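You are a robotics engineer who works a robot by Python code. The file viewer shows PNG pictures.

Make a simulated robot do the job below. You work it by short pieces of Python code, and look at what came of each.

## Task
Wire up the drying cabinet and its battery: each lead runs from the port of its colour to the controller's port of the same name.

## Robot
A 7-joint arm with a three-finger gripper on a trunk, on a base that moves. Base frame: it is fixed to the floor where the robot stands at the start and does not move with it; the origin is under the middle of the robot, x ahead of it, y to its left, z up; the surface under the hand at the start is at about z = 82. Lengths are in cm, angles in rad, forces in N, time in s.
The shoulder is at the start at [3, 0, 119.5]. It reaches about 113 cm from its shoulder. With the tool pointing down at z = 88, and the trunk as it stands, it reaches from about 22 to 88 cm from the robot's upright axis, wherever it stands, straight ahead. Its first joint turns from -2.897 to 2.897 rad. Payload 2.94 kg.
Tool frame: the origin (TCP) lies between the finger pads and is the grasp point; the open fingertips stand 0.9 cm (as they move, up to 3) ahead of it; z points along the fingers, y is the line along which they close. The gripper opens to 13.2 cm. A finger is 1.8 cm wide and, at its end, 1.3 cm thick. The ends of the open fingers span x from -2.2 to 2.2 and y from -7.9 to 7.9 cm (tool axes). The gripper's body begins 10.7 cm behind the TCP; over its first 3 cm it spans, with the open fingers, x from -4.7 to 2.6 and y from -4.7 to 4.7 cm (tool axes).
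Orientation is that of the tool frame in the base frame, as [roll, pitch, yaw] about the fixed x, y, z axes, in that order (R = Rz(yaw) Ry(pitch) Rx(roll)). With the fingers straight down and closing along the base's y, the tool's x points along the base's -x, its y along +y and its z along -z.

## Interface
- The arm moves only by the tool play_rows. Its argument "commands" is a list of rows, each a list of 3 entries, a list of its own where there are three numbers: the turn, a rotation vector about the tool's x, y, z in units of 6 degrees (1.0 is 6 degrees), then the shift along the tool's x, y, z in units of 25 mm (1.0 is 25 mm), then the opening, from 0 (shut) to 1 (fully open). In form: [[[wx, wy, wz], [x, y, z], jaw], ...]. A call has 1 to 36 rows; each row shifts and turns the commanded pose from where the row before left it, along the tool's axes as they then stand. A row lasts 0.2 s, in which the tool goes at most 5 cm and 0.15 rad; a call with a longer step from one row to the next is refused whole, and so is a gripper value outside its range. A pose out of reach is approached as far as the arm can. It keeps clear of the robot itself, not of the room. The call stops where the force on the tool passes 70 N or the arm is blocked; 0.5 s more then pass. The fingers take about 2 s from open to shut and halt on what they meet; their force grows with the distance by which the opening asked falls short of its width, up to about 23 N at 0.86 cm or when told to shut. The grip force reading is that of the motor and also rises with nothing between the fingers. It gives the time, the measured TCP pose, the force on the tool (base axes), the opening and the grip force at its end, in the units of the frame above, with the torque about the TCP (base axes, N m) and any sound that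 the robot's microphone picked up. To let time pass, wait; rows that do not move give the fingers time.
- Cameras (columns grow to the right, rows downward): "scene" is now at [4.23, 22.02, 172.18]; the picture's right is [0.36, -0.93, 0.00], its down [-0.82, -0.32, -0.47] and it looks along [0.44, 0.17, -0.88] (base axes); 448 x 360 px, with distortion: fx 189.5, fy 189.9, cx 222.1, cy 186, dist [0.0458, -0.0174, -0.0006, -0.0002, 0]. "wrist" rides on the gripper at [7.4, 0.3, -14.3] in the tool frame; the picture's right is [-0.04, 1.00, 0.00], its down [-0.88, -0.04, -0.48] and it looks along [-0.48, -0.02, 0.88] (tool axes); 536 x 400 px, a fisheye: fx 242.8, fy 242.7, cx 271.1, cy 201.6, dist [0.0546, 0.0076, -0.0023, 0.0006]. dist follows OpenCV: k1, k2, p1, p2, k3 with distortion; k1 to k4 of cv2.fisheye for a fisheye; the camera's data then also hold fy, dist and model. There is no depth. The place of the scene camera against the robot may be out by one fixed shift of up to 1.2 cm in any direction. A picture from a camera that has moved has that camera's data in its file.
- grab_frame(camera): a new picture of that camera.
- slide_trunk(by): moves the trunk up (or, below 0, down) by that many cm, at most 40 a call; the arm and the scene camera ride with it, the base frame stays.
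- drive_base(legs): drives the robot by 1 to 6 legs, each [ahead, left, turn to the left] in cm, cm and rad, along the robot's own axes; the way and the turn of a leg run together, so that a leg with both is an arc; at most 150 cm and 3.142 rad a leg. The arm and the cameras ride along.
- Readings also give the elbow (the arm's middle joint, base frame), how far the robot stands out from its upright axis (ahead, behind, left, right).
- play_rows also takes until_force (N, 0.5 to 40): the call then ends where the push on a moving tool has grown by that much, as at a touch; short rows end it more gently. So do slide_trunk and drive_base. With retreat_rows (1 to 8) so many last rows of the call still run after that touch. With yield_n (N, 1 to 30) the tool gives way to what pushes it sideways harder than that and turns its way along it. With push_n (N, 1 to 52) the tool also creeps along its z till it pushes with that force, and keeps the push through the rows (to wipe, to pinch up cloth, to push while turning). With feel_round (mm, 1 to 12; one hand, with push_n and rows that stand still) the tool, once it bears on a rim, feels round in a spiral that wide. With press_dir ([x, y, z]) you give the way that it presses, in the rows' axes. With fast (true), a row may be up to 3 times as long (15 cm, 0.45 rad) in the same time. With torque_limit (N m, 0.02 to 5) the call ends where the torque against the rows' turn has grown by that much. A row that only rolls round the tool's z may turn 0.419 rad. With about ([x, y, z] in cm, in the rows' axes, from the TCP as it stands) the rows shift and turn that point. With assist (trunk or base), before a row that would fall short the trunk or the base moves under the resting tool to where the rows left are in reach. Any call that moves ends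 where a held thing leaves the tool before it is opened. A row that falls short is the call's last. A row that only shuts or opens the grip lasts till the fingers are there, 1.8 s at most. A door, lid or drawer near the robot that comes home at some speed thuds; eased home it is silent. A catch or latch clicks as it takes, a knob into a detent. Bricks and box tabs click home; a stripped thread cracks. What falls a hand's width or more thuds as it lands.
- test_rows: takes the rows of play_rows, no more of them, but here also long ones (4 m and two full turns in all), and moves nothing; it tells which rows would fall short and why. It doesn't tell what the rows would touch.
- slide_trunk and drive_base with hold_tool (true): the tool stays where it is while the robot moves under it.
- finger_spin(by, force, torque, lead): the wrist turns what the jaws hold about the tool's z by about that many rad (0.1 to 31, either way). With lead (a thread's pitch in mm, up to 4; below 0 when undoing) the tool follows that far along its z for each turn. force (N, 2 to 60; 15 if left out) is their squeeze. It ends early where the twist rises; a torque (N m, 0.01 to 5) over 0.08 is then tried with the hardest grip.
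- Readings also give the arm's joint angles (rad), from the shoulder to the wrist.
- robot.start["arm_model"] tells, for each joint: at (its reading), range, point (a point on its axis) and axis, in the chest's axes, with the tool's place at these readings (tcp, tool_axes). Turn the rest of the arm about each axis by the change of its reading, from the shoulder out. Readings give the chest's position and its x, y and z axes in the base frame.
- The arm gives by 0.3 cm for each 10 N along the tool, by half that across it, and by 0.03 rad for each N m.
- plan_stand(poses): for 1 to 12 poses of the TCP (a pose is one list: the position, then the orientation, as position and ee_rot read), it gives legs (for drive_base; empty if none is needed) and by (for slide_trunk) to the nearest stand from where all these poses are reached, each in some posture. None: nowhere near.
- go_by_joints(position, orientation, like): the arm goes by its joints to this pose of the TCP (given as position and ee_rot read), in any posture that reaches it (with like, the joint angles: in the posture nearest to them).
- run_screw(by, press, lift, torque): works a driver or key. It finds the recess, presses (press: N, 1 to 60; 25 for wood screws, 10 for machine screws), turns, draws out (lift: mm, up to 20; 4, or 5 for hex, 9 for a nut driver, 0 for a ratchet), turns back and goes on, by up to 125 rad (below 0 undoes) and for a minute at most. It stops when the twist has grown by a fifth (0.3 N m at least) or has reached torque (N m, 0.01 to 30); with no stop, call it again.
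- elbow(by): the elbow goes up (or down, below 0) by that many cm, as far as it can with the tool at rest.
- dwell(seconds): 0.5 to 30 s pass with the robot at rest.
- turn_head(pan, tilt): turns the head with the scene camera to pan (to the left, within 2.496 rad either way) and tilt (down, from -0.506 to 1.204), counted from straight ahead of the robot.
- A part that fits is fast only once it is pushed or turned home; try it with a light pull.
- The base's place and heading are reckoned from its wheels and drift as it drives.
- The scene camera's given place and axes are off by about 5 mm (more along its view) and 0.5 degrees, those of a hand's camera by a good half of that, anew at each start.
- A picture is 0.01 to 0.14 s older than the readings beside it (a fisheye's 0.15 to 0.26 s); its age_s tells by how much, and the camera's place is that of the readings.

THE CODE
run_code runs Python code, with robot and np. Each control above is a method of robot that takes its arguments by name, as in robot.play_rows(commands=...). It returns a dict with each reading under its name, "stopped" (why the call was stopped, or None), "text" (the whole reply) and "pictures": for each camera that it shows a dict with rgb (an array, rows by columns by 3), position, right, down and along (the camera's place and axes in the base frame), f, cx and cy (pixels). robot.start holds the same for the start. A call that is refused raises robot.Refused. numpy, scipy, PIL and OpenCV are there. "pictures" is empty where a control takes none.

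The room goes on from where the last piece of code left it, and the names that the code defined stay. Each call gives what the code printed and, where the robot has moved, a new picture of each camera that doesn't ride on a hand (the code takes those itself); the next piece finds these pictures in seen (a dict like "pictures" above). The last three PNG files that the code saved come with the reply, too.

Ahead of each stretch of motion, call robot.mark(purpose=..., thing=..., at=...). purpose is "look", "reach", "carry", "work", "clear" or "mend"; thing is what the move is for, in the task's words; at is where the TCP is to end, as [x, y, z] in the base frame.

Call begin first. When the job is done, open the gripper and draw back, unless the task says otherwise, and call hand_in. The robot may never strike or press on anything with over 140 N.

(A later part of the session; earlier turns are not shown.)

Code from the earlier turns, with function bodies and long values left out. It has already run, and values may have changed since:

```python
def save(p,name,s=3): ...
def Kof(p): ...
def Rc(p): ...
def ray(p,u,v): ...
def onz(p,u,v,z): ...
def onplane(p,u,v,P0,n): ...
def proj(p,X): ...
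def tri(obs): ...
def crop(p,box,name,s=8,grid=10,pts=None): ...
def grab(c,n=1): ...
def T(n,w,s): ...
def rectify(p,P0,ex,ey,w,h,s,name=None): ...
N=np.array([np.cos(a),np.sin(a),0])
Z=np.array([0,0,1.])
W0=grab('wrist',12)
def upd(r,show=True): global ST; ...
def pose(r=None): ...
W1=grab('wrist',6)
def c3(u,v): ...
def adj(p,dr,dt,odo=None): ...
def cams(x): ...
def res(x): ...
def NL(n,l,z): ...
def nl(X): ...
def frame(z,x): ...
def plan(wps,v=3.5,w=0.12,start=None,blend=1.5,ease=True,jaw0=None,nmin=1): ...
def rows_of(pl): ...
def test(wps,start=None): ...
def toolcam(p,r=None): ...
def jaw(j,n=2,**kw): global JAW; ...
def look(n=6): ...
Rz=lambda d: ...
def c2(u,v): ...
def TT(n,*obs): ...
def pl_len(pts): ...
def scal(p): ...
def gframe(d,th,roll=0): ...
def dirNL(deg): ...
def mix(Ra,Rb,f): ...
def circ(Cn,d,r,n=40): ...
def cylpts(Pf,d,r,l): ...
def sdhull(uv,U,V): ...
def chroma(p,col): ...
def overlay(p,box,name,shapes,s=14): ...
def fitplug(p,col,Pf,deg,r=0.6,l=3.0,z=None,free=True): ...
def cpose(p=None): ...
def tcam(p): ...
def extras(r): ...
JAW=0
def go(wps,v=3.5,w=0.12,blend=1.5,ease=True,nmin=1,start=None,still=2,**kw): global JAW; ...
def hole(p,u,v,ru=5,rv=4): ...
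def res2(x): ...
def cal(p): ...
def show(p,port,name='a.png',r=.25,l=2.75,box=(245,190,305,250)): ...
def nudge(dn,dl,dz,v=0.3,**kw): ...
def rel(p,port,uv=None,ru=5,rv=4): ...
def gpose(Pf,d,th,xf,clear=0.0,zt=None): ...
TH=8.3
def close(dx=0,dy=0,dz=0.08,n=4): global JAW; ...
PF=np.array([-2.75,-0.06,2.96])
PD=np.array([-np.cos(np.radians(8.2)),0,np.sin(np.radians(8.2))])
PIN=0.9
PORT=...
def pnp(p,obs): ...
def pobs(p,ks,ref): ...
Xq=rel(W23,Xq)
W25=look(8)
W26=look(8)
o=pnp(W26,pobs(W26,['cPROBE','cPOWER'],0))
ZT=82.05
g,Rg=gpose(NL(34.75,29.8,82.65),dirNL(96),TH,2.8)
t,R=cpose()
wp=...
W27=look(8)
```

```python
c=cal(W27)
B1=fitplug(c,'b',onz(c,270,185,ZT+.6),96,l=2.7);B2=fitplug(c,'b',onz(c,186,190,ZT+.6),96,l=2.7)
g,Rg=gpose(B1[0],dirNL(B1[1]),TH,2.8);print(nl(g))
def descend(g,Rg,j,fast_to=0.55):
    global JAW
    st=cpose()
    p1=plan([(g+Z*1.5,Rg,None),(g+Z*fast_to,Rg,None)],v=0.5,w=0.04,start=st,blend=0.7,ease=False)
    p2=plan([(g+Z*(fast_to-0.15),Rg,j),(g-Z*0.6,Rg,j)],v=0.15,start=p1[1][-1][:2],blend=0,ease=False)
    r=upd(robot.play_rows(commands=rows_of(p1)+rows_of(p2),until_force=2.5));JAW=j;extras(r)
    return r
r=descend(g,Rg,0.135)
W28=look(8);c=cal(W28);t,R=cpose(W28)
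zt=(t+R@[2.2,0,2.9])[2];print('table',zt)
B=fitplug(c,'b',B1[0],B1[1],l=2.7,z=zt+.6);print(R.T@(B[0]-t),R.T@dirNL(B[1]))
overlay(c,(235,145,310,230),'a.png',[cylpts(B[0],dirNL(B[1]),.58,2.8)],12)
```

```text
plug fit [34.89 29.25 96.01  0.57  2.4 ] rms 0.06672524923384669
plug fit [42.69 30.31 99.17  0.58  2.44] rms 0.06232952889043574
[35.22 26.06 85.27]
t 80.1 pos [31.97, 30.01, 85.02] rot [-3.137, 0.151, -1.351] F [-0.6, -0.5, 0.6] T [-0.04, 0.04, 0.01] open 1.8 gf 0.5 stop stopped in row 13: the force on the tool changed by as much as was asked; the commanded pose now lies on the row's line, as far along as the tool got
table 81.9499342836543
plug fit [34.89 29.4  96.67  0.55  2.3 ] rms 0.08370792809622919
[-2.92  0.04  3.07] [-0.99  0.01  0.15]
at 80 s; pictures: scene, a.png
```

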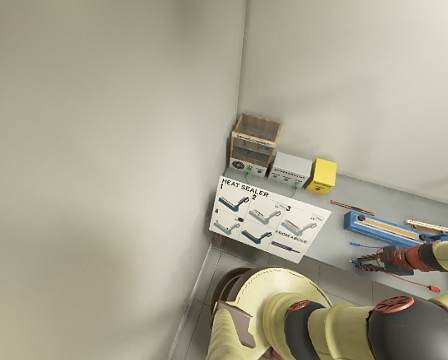

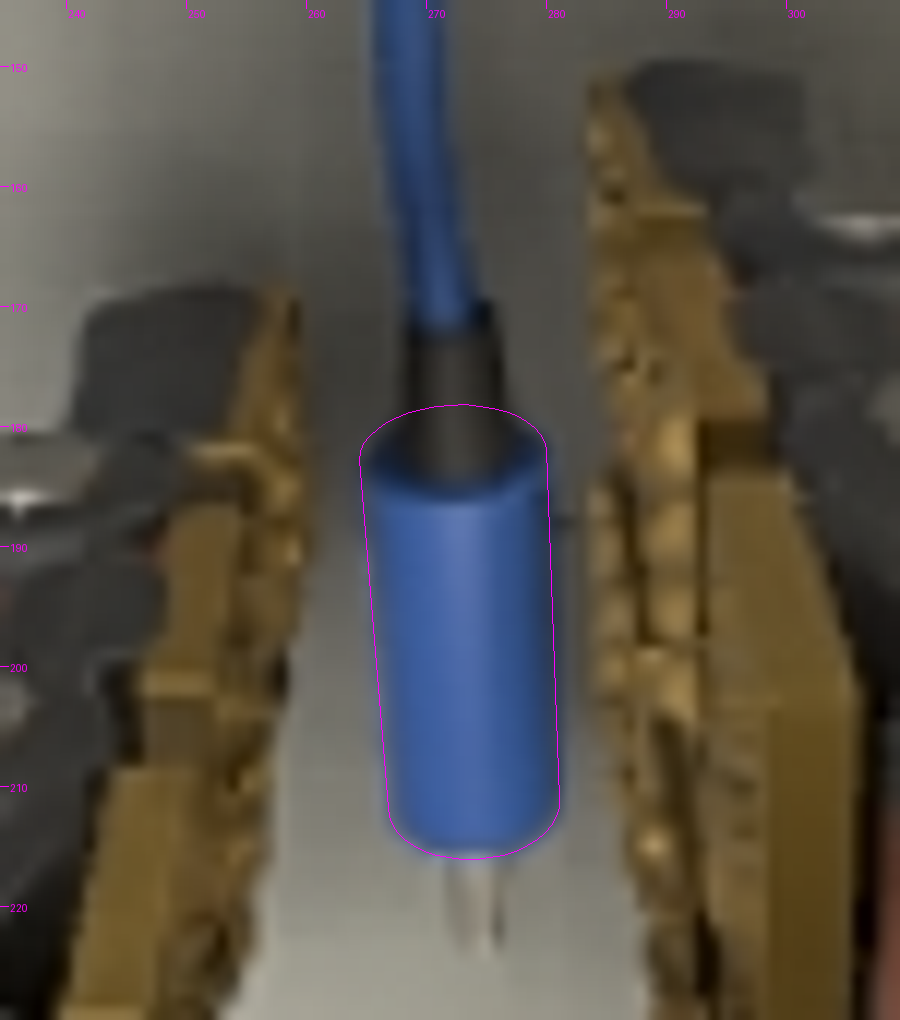

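```python
r=close(-0.17,0.05,0.12)
W29=look(8);c=cal(W29);t,R=cpose(W29)
zt=(t+R@[2.2,0,2.87])[2];print('table',zt)
B=fitplug(c,'b',B[0],B[1],l=2.5,z=zt+.6);print(R.T@(B[0]-t),R.T@dirNL(B[1]))
overlay(c,(235,145,310,230),'a.png',[cylpts(B[0],dirNL(B[1]),.58,2.7),cylpts(B[0]+dirNL(B[1])*1.4,dirNL(B[1]),.175,1.4)],12)
```

```text
t 81.1 pos [32.07, 29.98, 85.18] rot [-3.138, 0.151, -1.352] F [-1.5, -0.2, 2.4] T [-0.01, 0.03, 0.03] open 1.21 gf 22.6 stop None
   ['mean force: [-0.34, -0.79, 2.82]']
table 81.91966722526068
plug fit [34.85 29.53 95.31  0.53  2.37] rms 0.08280650913765981
[-2.88 -0.03  3.04] [-0.99 -0.01  0.15]
at 81 s; pictures: scene, a.png
```

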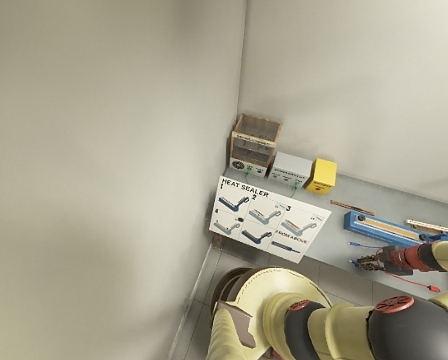

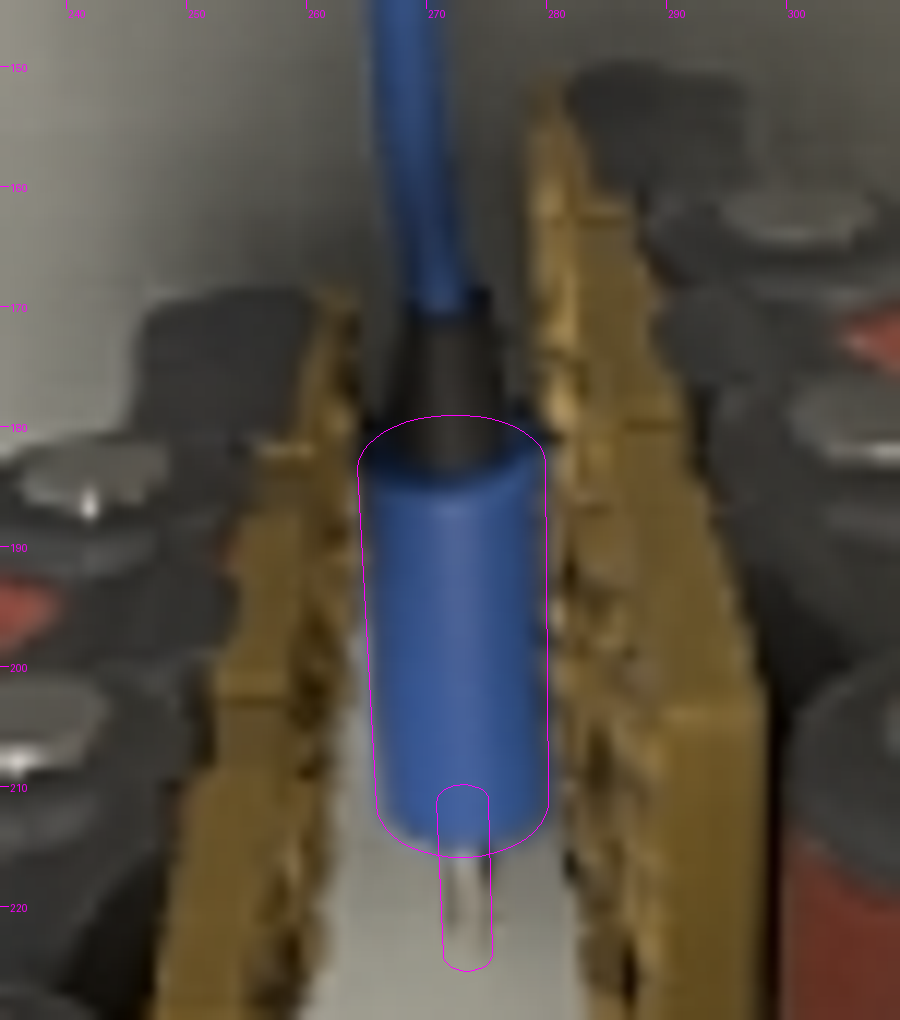

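```python
PF=np.array([-2.83,-0.03,3.03]);PD=np.array([-np.cos(np.radians(8.6)),0,np.sin(np.radians(8.6))]);PIN=1.3
Ri=gframe(N,8.6)
robot.mark(purpose='carry',thing='blue lead, out of the red loop and to the cabinet PROBE port',at=(PORT['blue']-Ri@PF).tolist())
r=go([(t+Z*3,R,None),(NL(40,28,103),mix(R,Ri,.08),None),(NL(41,31,118),mix(R,Ri,.2),None)],v=2.5,blend=1.2,still=0)
W30=look(4);save(W30,'w.png',2);S30=grab('scene',4);crop(S30,(318,180,448,310),'a.png',8)
```

```text
t 84.8 pos [37.24, 35.62, 118.02] rot [-3.14, 0.145, -1.686] F [-0.9, -0.7, -0.2] T [-0.01, -0.02, 0.03] open 1.21 gf 23.1 stop None
  rows 16 NL [ 41.07  31.05 118.14] err [0.07 0.05 0.14] deg [-0.22  0.01  0.11] reading-cam [ 0.01  0.05 -0.12] F(NL) [-0.97 -0.59 -0.2 ]
at 86 s; pictures: scene, w.png, a.png
```

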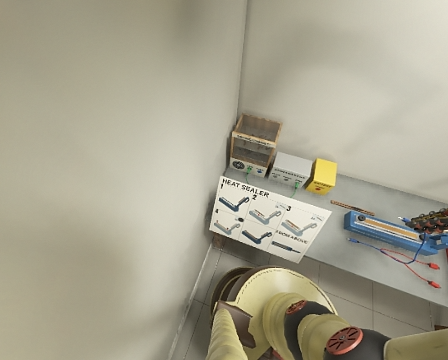

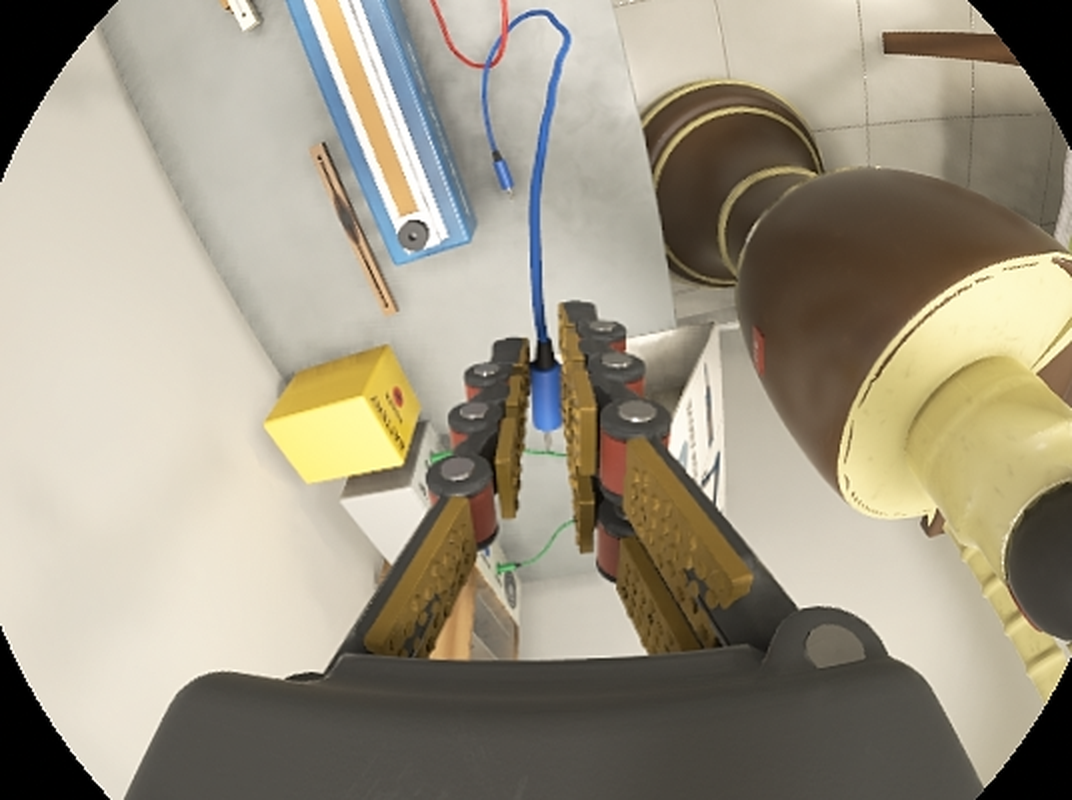

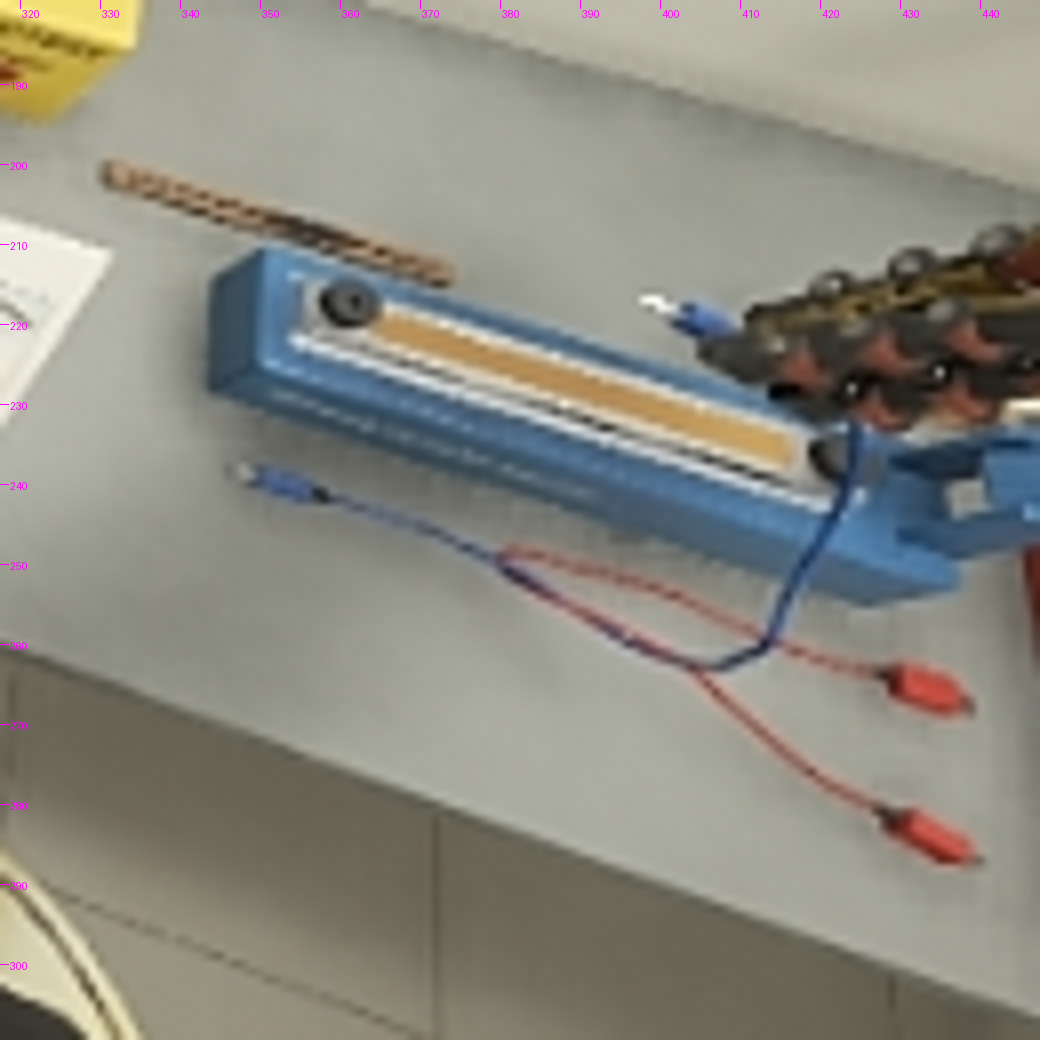

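```python
W30=look(8);crop(W30,(205,0,300,105),'a.png',11)
S30=scal(grab('scene',6));c=cal(W30)
TT('blue2',(c,251.7,87),(S30,353,239.8))
TT('red bend',(c,241,33),(S30,380,249))
TT('blue low',(c,271,6),(S30,407,263))
TT('blue kink',(c,284,18),(S30,413.5,259))
```

```text
blue2 [44.26 29.56 82.9 ] [ 0.9 -0.8 -0.2 -0.5]
red bend [43.17 19.47 84.69] [-0.1  0.  -0.   0. ]
blue low [37.06 17.49 94.97] [ 1.8 -2.1 -0.8 -1. ]
blue kink [ 36.5   20.06 101.15] [ 0.7 -0.8 -0.3 -0.4]
at 86 s; pictures: a.png
```

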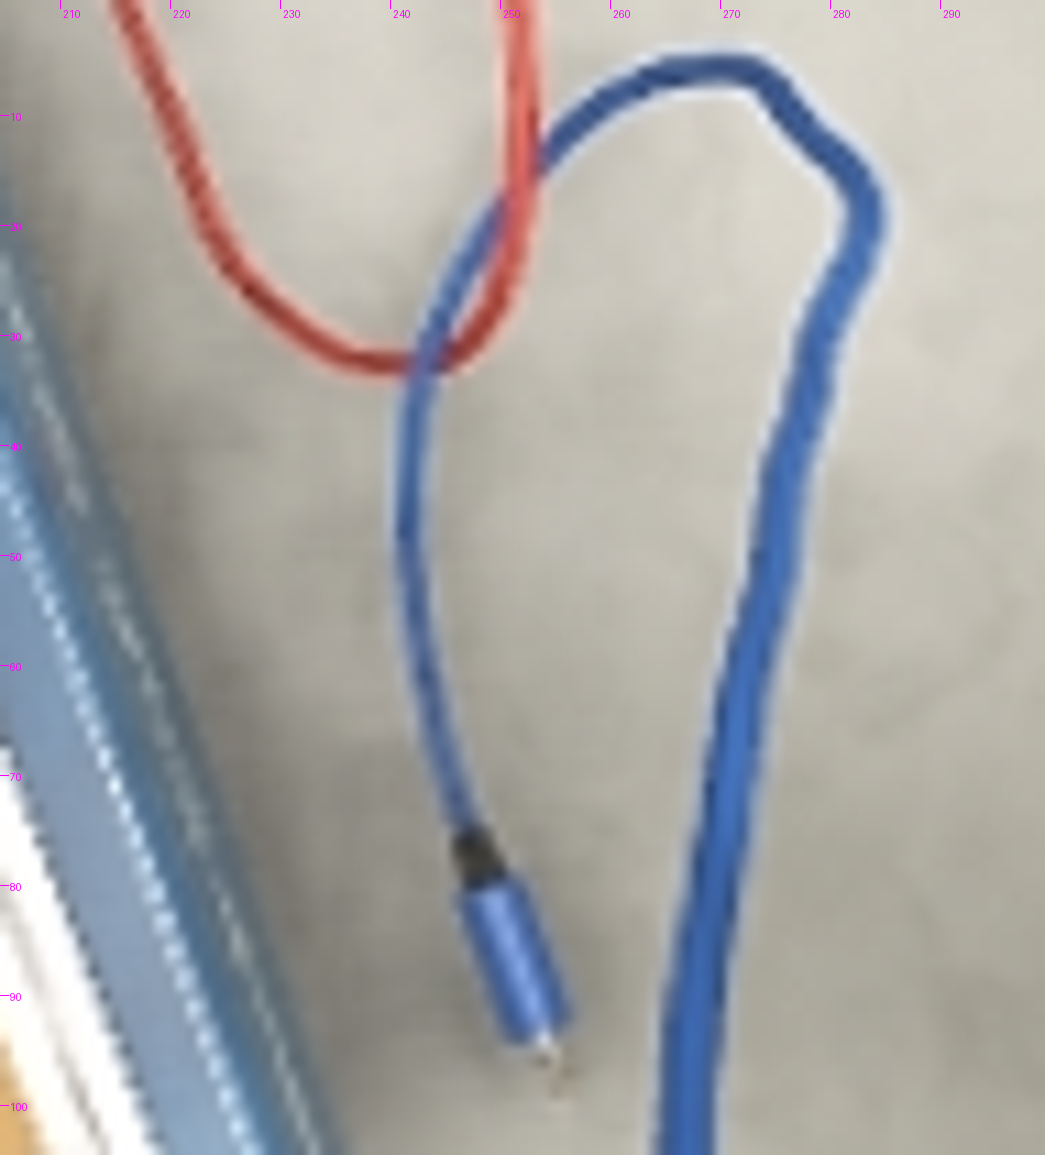

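```python
t,R=cpose()
test([(NL(39,23,131),R,None),(NL(39,24,142),R,None)])
r=go([(NL(39,23,131),R,None)],v=2.0,still=0)
W31=look(6);crop(W31,(190,0,350,200),'a.png',6);S31=grab('scene',4);crop(S31,(318,180,448,310),'b.png',8)
```

```text
every row is in reach
t 88.5 pos [35.92, 27.26, 130.94] rot [-3.14, 0.145, -1.686] F [-0.8, -0.6, 0.7] T [0.01, -0.02, 0.01] open 1.21 gf 22.6 stop None
  rows 10 NL [ 38.91  22.88 131.  ] err [-0.09 -0.12  0.  ] deg [ 0.    0.03 -0.05] reading-cam [-0.1   0.07 -0.06] F(NL) [-0.86 -0.5   0.7 ]
at 88 s; pictures: scene, a.png, b.png
```

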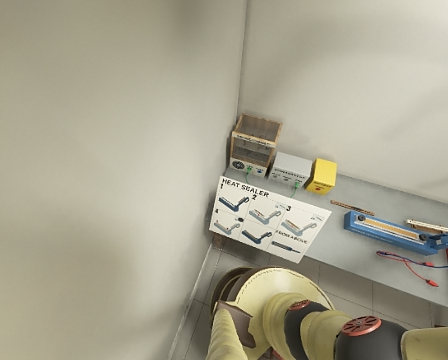

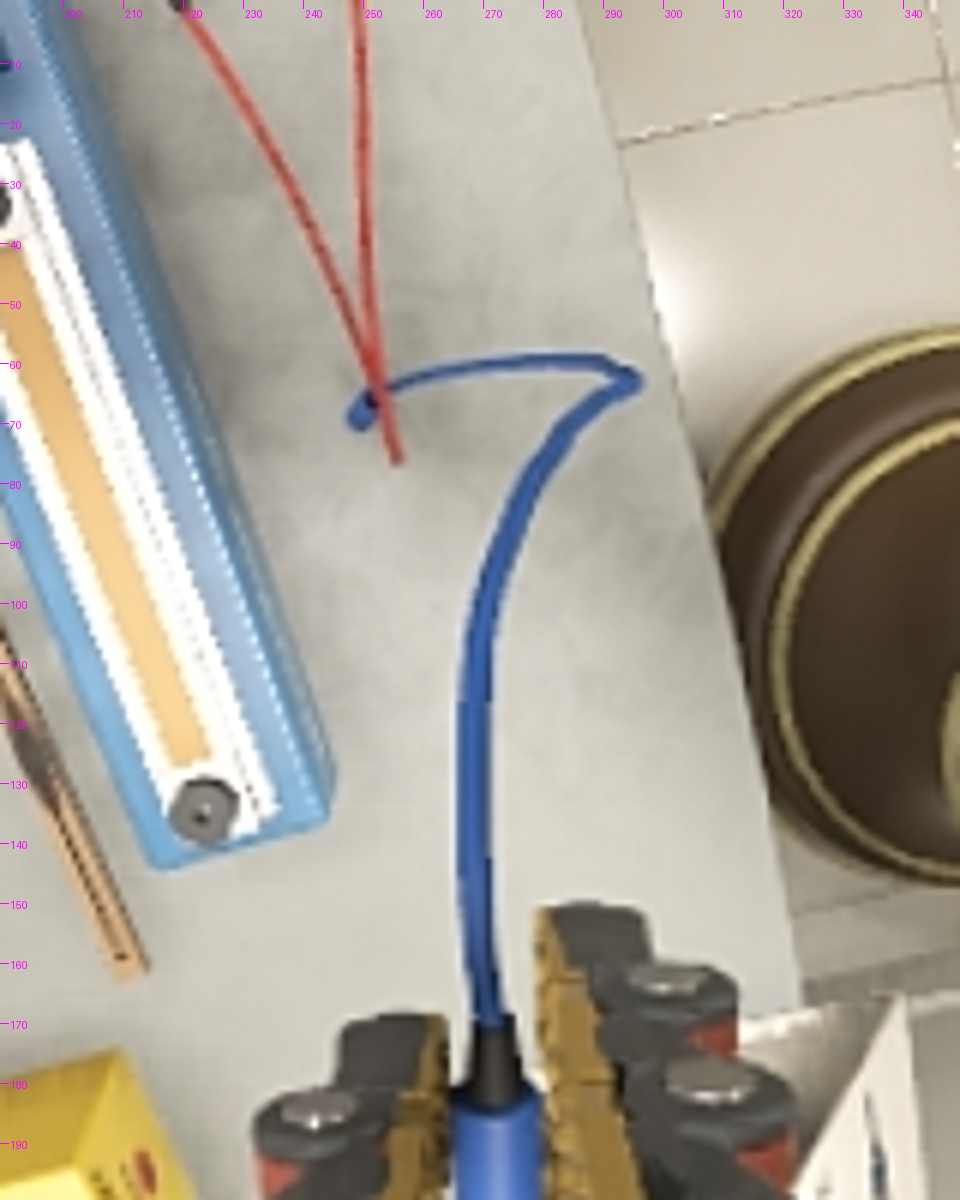

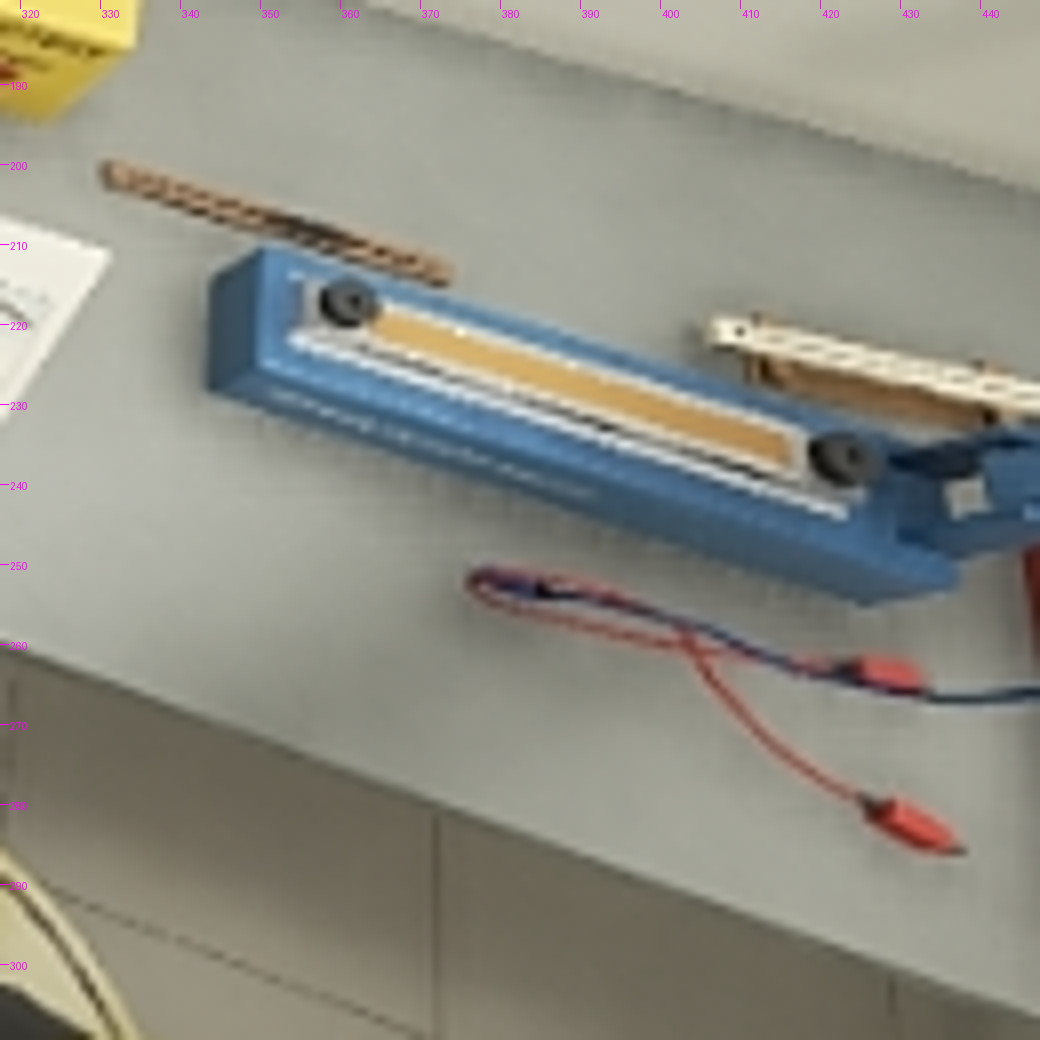

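```python
t,R=cpose()
r=go([(NL(38.5,23.5,140),R,None)],v=1.3,still=2)
W32=look(6);crop(W32,(190,0,350,200),'a.png',6);S32=grab('scene',4);crop(S32,(318,180,448,310),'b.png',8)
```

```text
t 90.9 pos [35.53, 27.95, 139.77] rot [-3.14, 0.147, -1.686] F [0.3, -0.3, 0.3] T [0.01, -0.02, 0.01] open 1.21 gf 23.1 stop None
  rows 11 NL [ 38.54  23.61 139.85] err [ 0.04  0.11 -0.15] deg [ 0.01 -0.04 -0.07] reading-cam [-0.04  0.07 -0.08] F(NL) [-0.41 -0.05 -0.33]
   ['mean force: [-0.4, -0.1, -0.33]']
at 93 s; pictures: scene, a.png, b.png
```

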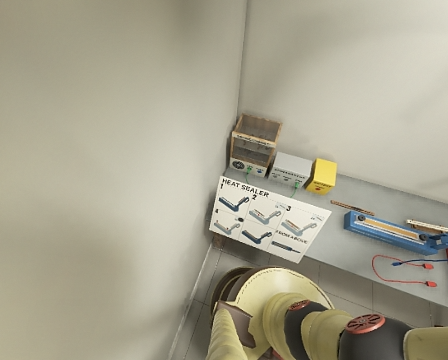

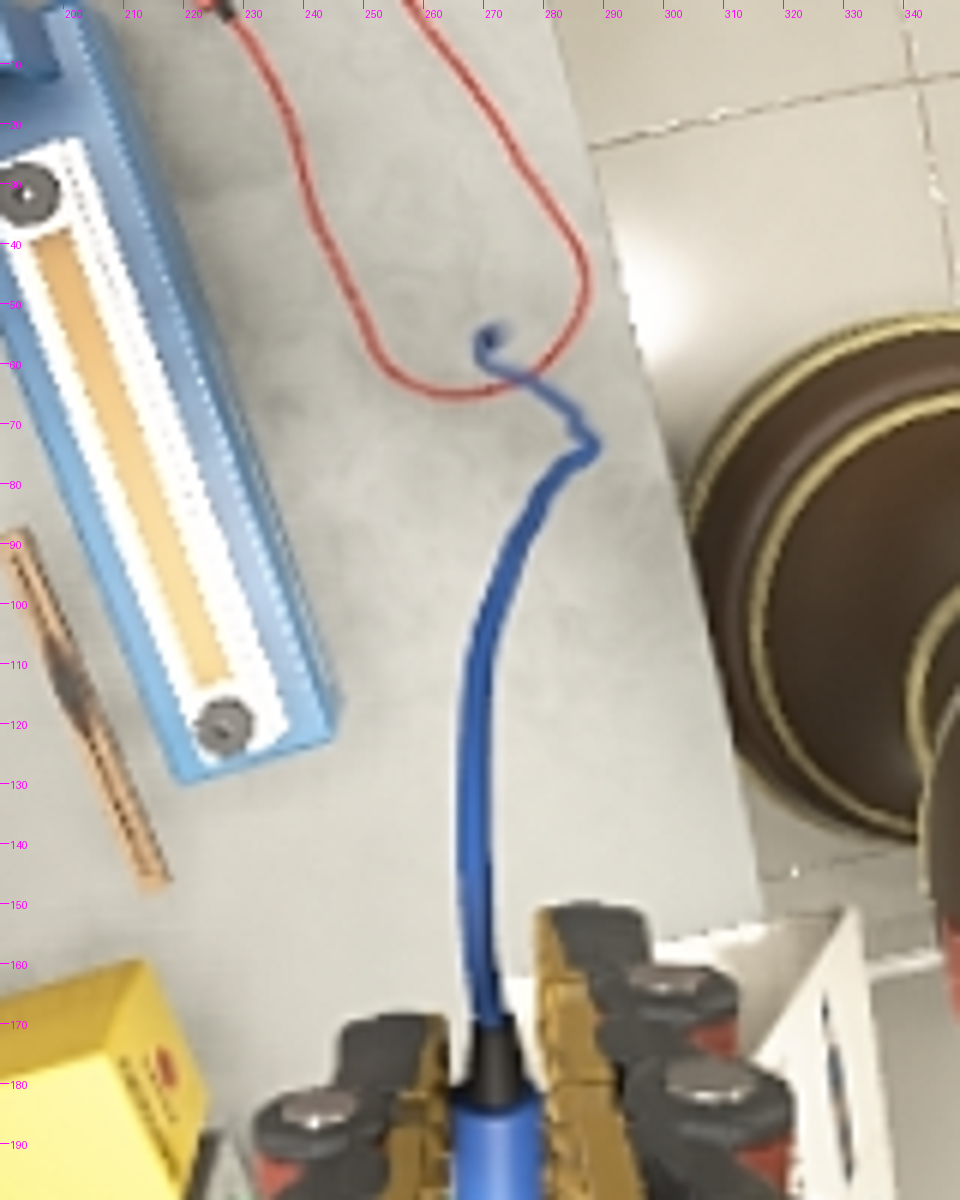

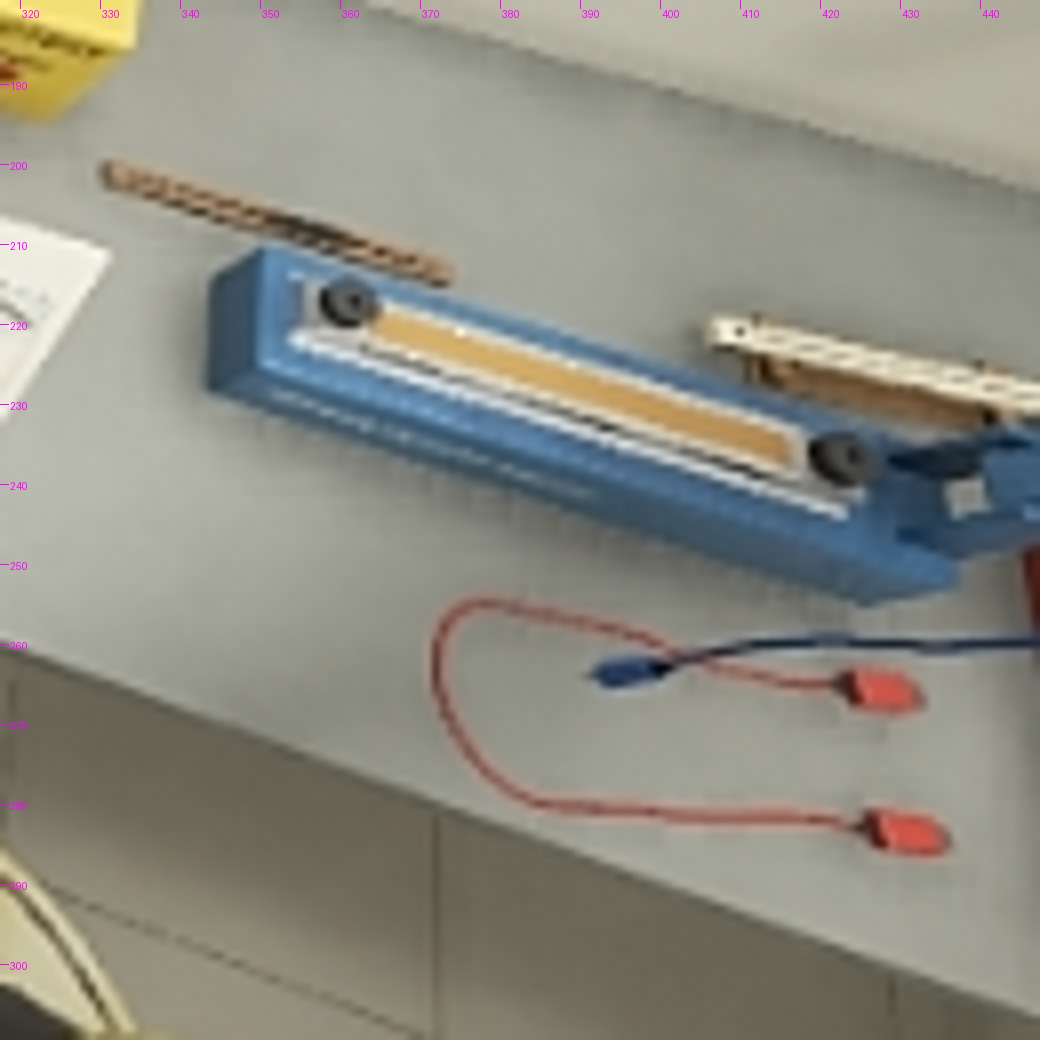

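```python
W32=look(4);S32=grab('scene',4)
crop(W32,(230,20,320,110),'a.png',8);crop(S32,(360,240,448,300),'b.png',8)
t,R=cpose()
X=TT('blue2',(cal(W32),271,55.5),(scal(S32),395.5,263.3));print(nl(X-t),R.T@(X-t))
for n,uv in [('red2',(427.5,266)),('red1',(430.5,283.5))]: print(n,nl(onz(scal(S32),*uv,82.6)))
```

```text
blue2 [36.86 18.21 90.89] [ 0.4 -0.3 -0.2 -0.3]
[ -1.69  -5.4  -48.96] [12.76  0.53 47.6 ]
red2 [43.59 -0.7  82.6 ]
red1 [36.57 -1.07 82.6 ]
at 93 s; pictures: a.png, b.png
```

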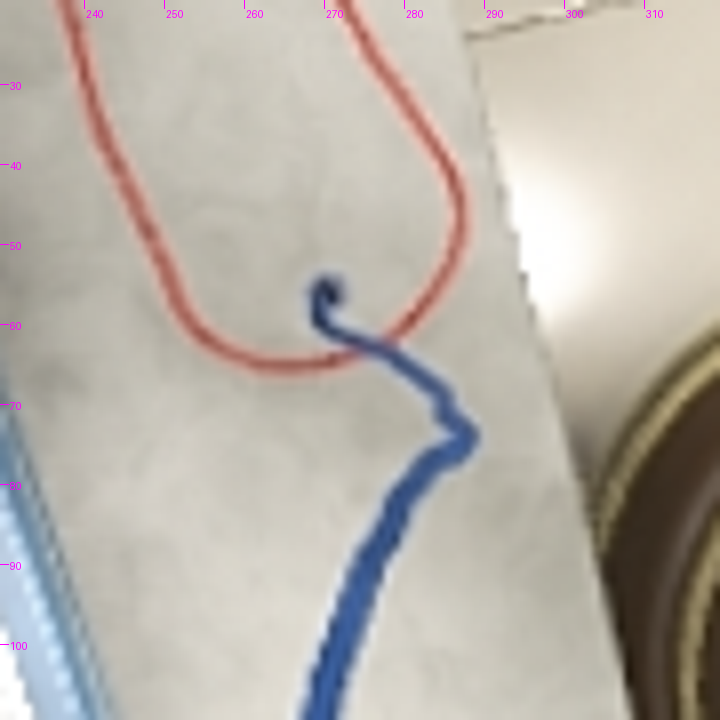

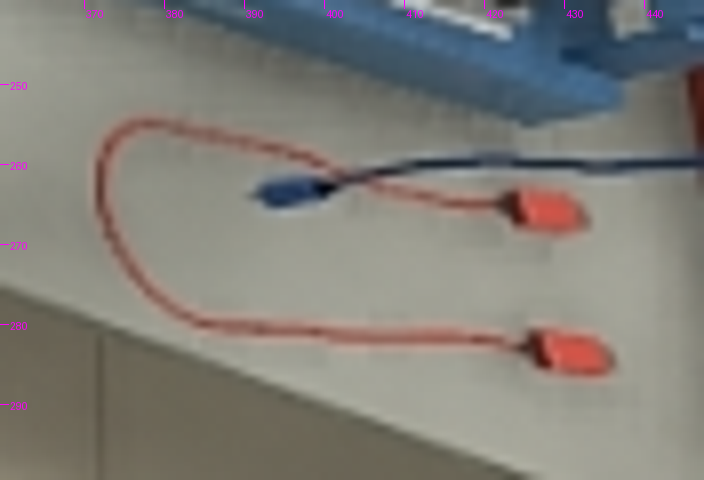

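```python
port=PORT['blue']+NL(0.03,0,-0.08)
seat=port-Ri@PF;pre=seat-N*(PIN+1.0)
Y=lambda a:gframe(dirNL(a),8.6)
wp=[(NL(42,36,139),Y(68),None),(NL(45.8,43.5,133.6),Y(60),None),(NL(51,58,126),Y(42),None),(NL(55,70,113),Y(22),None),(NL(56.3,77.5,99),Y(3),None),(NL(56.4,79.3,90),Ri,None),(pre,Ri,None)]
test(wp)
r=go(wp,v=3.0,blend=1.2,still=0)
r=upd(robot.dwell(seconds=0.7))
W33=look(8);save(W33,'w.png',3);Xq=rel(W33,port,ru=4,rv=3);show(W33,Xq,r=.175,box=(245,165,305,250))
```

```text
every row is in reach
t 100.4 pos [48.27, 85.62, 88.87] rot [3.138, 0.145, -3.03] F [-0.5, -0.2, -0.5] T [0.01, 0.01, -0.01] open 1.21 gf 22.4 stop None
  rows 31 NL [57.91 79.46 88.9 ] err [ 0.21  0.09 -0.03] deg [ 0.14  0.15 -0.12] reading-cam [-0.12  0.04 -0.03] F(NL) [-0.52 -0.14 -0.5 ]
t 101.1 pos [48.31, 85.6, 88.87] rot [3.138, 0.145, -3.03] F [0.8, 0.0, 0.3] T [-0.02, 0.03, 0.0] open 1.21 gf 23.2 stop None
hole px [273.1 229.4] port-tip: byN [ 0.77 -0.08  0.01] byz [ 0.75 -0.08  0.03] near [ 0.76 -0.08  0.02] port [63.24 79.33 86.34]
at 101 s; pictures: scene, w.png, a.png
```

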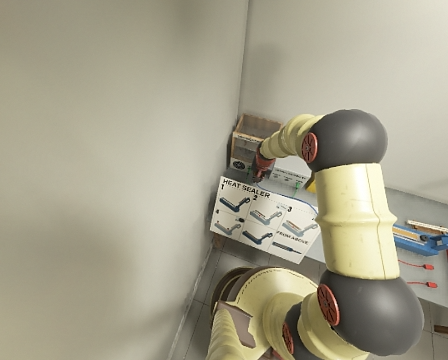

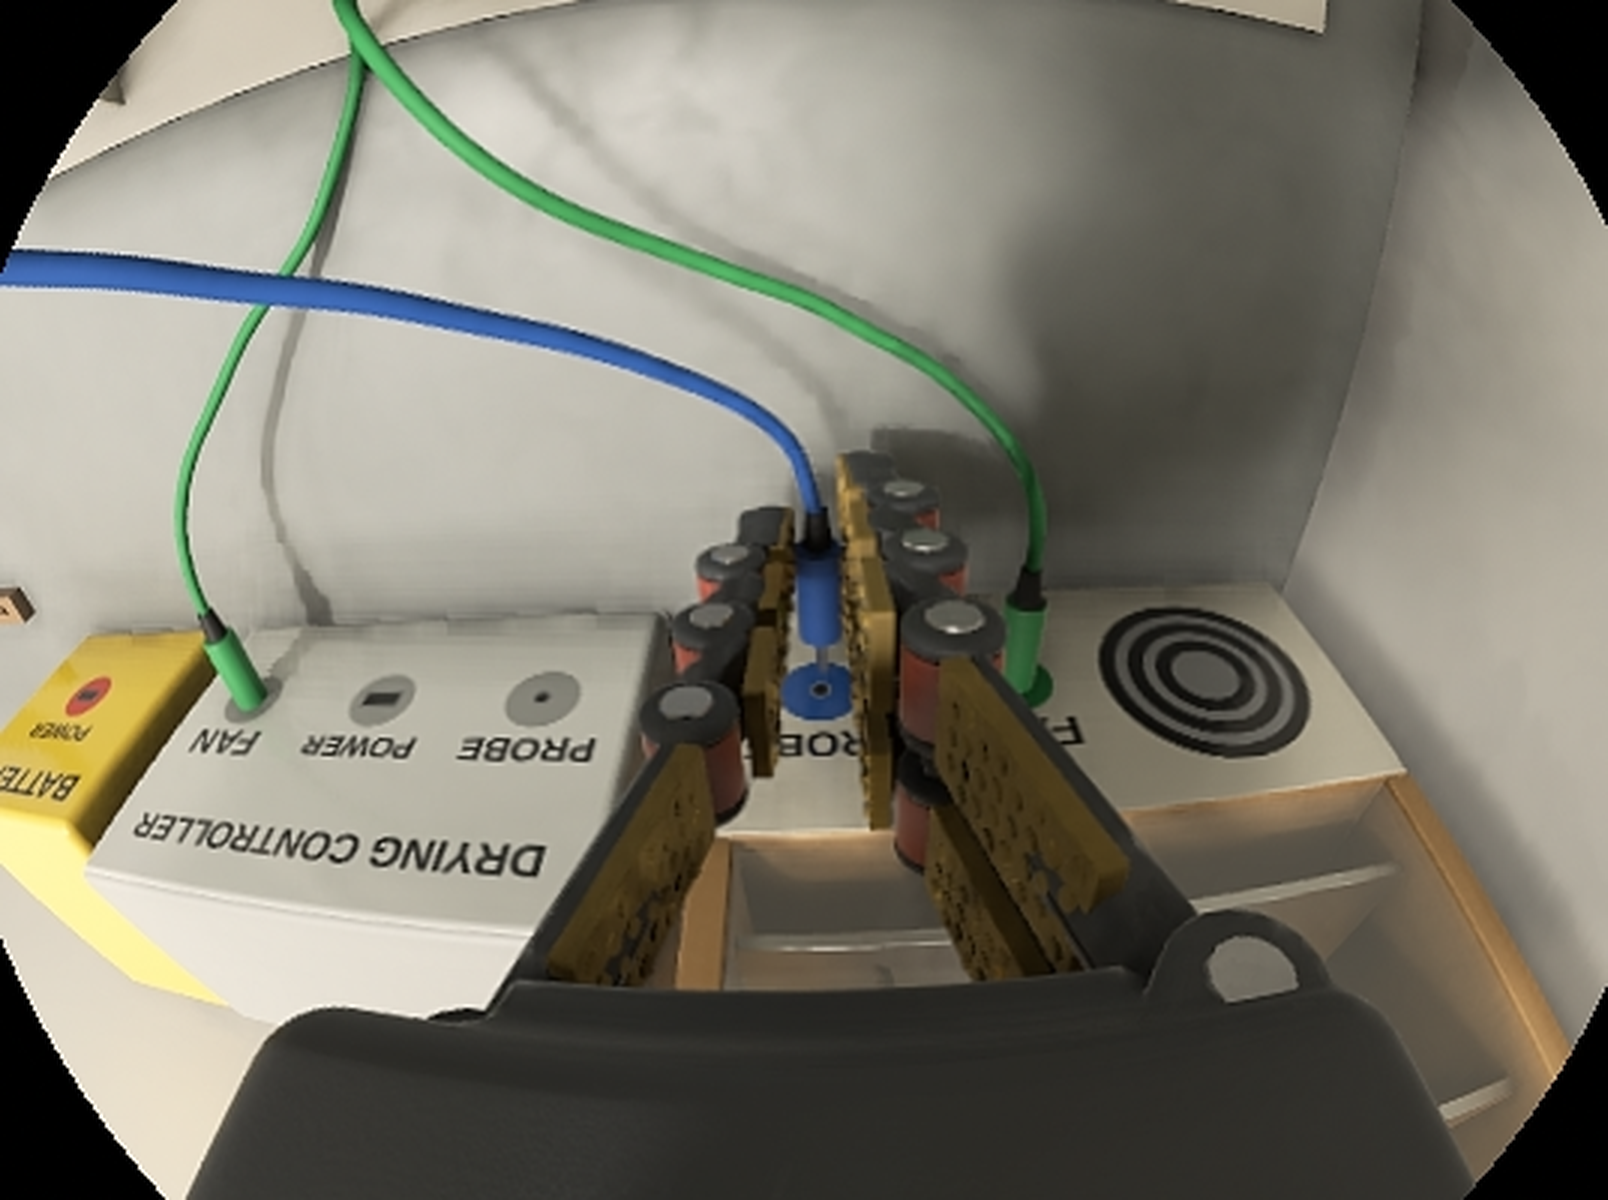

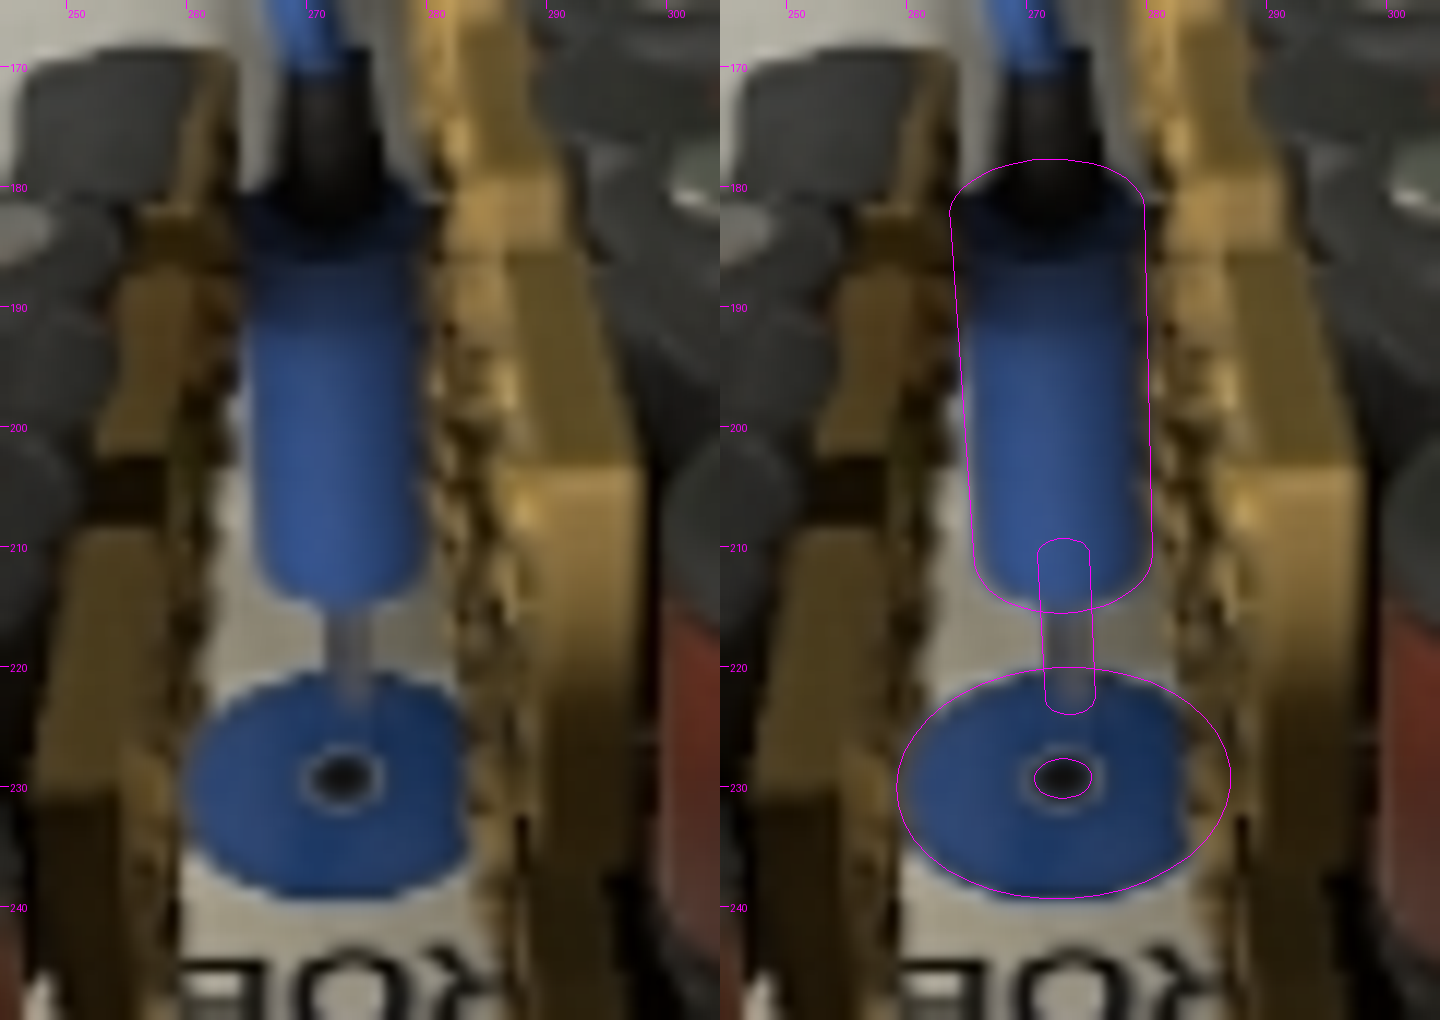

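```python
PIN=1.38
def check(p,key,ks,extra=None):
    ob=pobs(p,ks,0);ob.update(extra or {});o=pnp(p,ob);t,R=cpose(p)
    print('port',nl(o[key]),'port-tip',nl(o[key]-t-R@(PF+PD*PIN)),'port-front',nl(o[key]-t-R@PF));return o[key]
Xq=check(W33,'blue',['blue','cPROBE','cPOWER','red'])
robot.mark(purpose='work',thing='blue plug into the cabinet PROBE port',at=seat.tolist())
t,R=cpose()
r=go([(t+NL(0.4,-0.06,-0.03),R,None),(t+NL(1.25,-0.06,-0.03),R,None)],v=0.14,ease=False,blend=0,until_force=4)
W34=look(8);Xq=check(W34,'blue',['cPROBE','cPOWER','red']);show(W34,Xq,r=.175,box=(245,165,305,250))
```

```text
pnp res [ 0.   0.1 -0.   0.   0.1 -0.1 -0.1 -0.1]
port [63.31 79.33 86.27] port-tip [ 0.75 -0.08 -0.05] port-front [ 2.13 -0.08 -0.05]
t 103.5 pos [49.32, 85.59, 89.09] rot [3.138, 0.143, -3.03] F [-2.0, 0.2, 0.5] T [-0.03, 0.06, 0.06] open 1.21 gf 23.4 stop None
  rows 11 NL [58.99 79.35 89.  ] err [-0.19 -0.04  0.13] deg [ 0.06  0.3  -0.03] reading-cam [-0.16  0.01  0.09] F(NL) [-2.86 -1.    0.2 ]
   ['mean force: [-2.73, -1.32, 0.2]']
pnp res [-0.1  0.1  0.2 -0.  -0.1 -0. ]
port [63.29 79.3  86.26] port-tip [-0.31 -0.02 -0.14] port-front [ 1.07 -0.02 -0.15]
at 104 s; pictures: scene, a.png
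```

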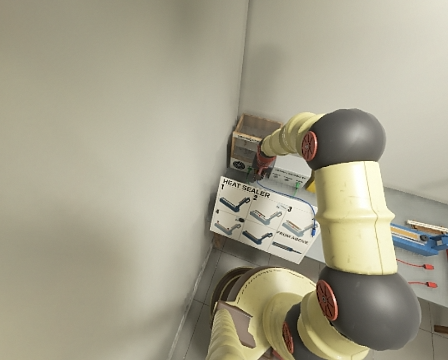

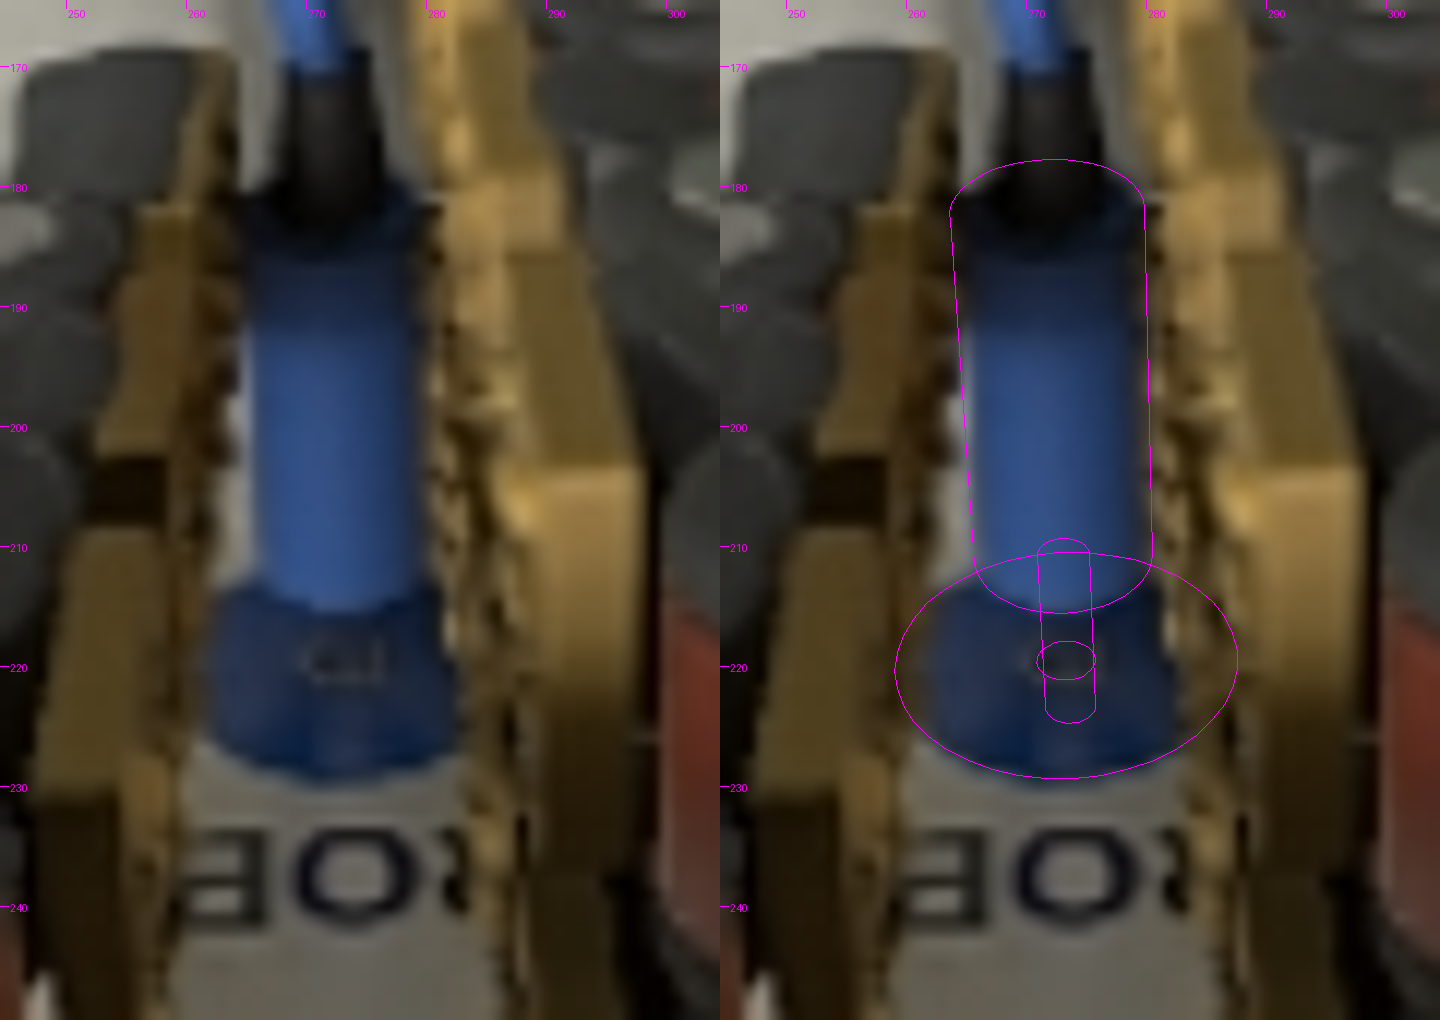

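```python
r=nudge(1.35,0,-0.02,v=0.14,until_force=12)
W35=look(8);Xq=check(W35,'blue',['cPROBE','cPOWER','red']);show(W35,Xq,r=.175,box=(245,165,305,250))
S35=scal(grab('scene',6));crop(S35,(235,150,345,270),'b.png',9);save(W35,'w.png',2)
```

```text
t 107.0 pos [50.43, 85.7, 88.98] rot [3.137, 0.14, -3.029] F [-10.6, -0.8, 2.7] T [0.02, 0.14, 0.04] open 1.21 gf 22.7 stop None
  rows 12 NL [60.03 79.24 89.06] err [-0.32 -0.11  0.07] deg [-0.07  0.18  0.07] reading-cam [-0.08  0.1  -0.08] F(NL) [-10.19   0.8    2.77]
   ['mean force: [-10.21, -0.38, 2.77]', 'heard: snap']
pnp res [ 0.   0.1  0.1 -0.  -0.1 -0.1]
port [63.28 79.21 86.37] port-tip [-1.35  0.   -0.06] port-front [ 0.03 -0.   -0.07]
at 107 s; pictures: scene, a.png, b.png, w.png
```

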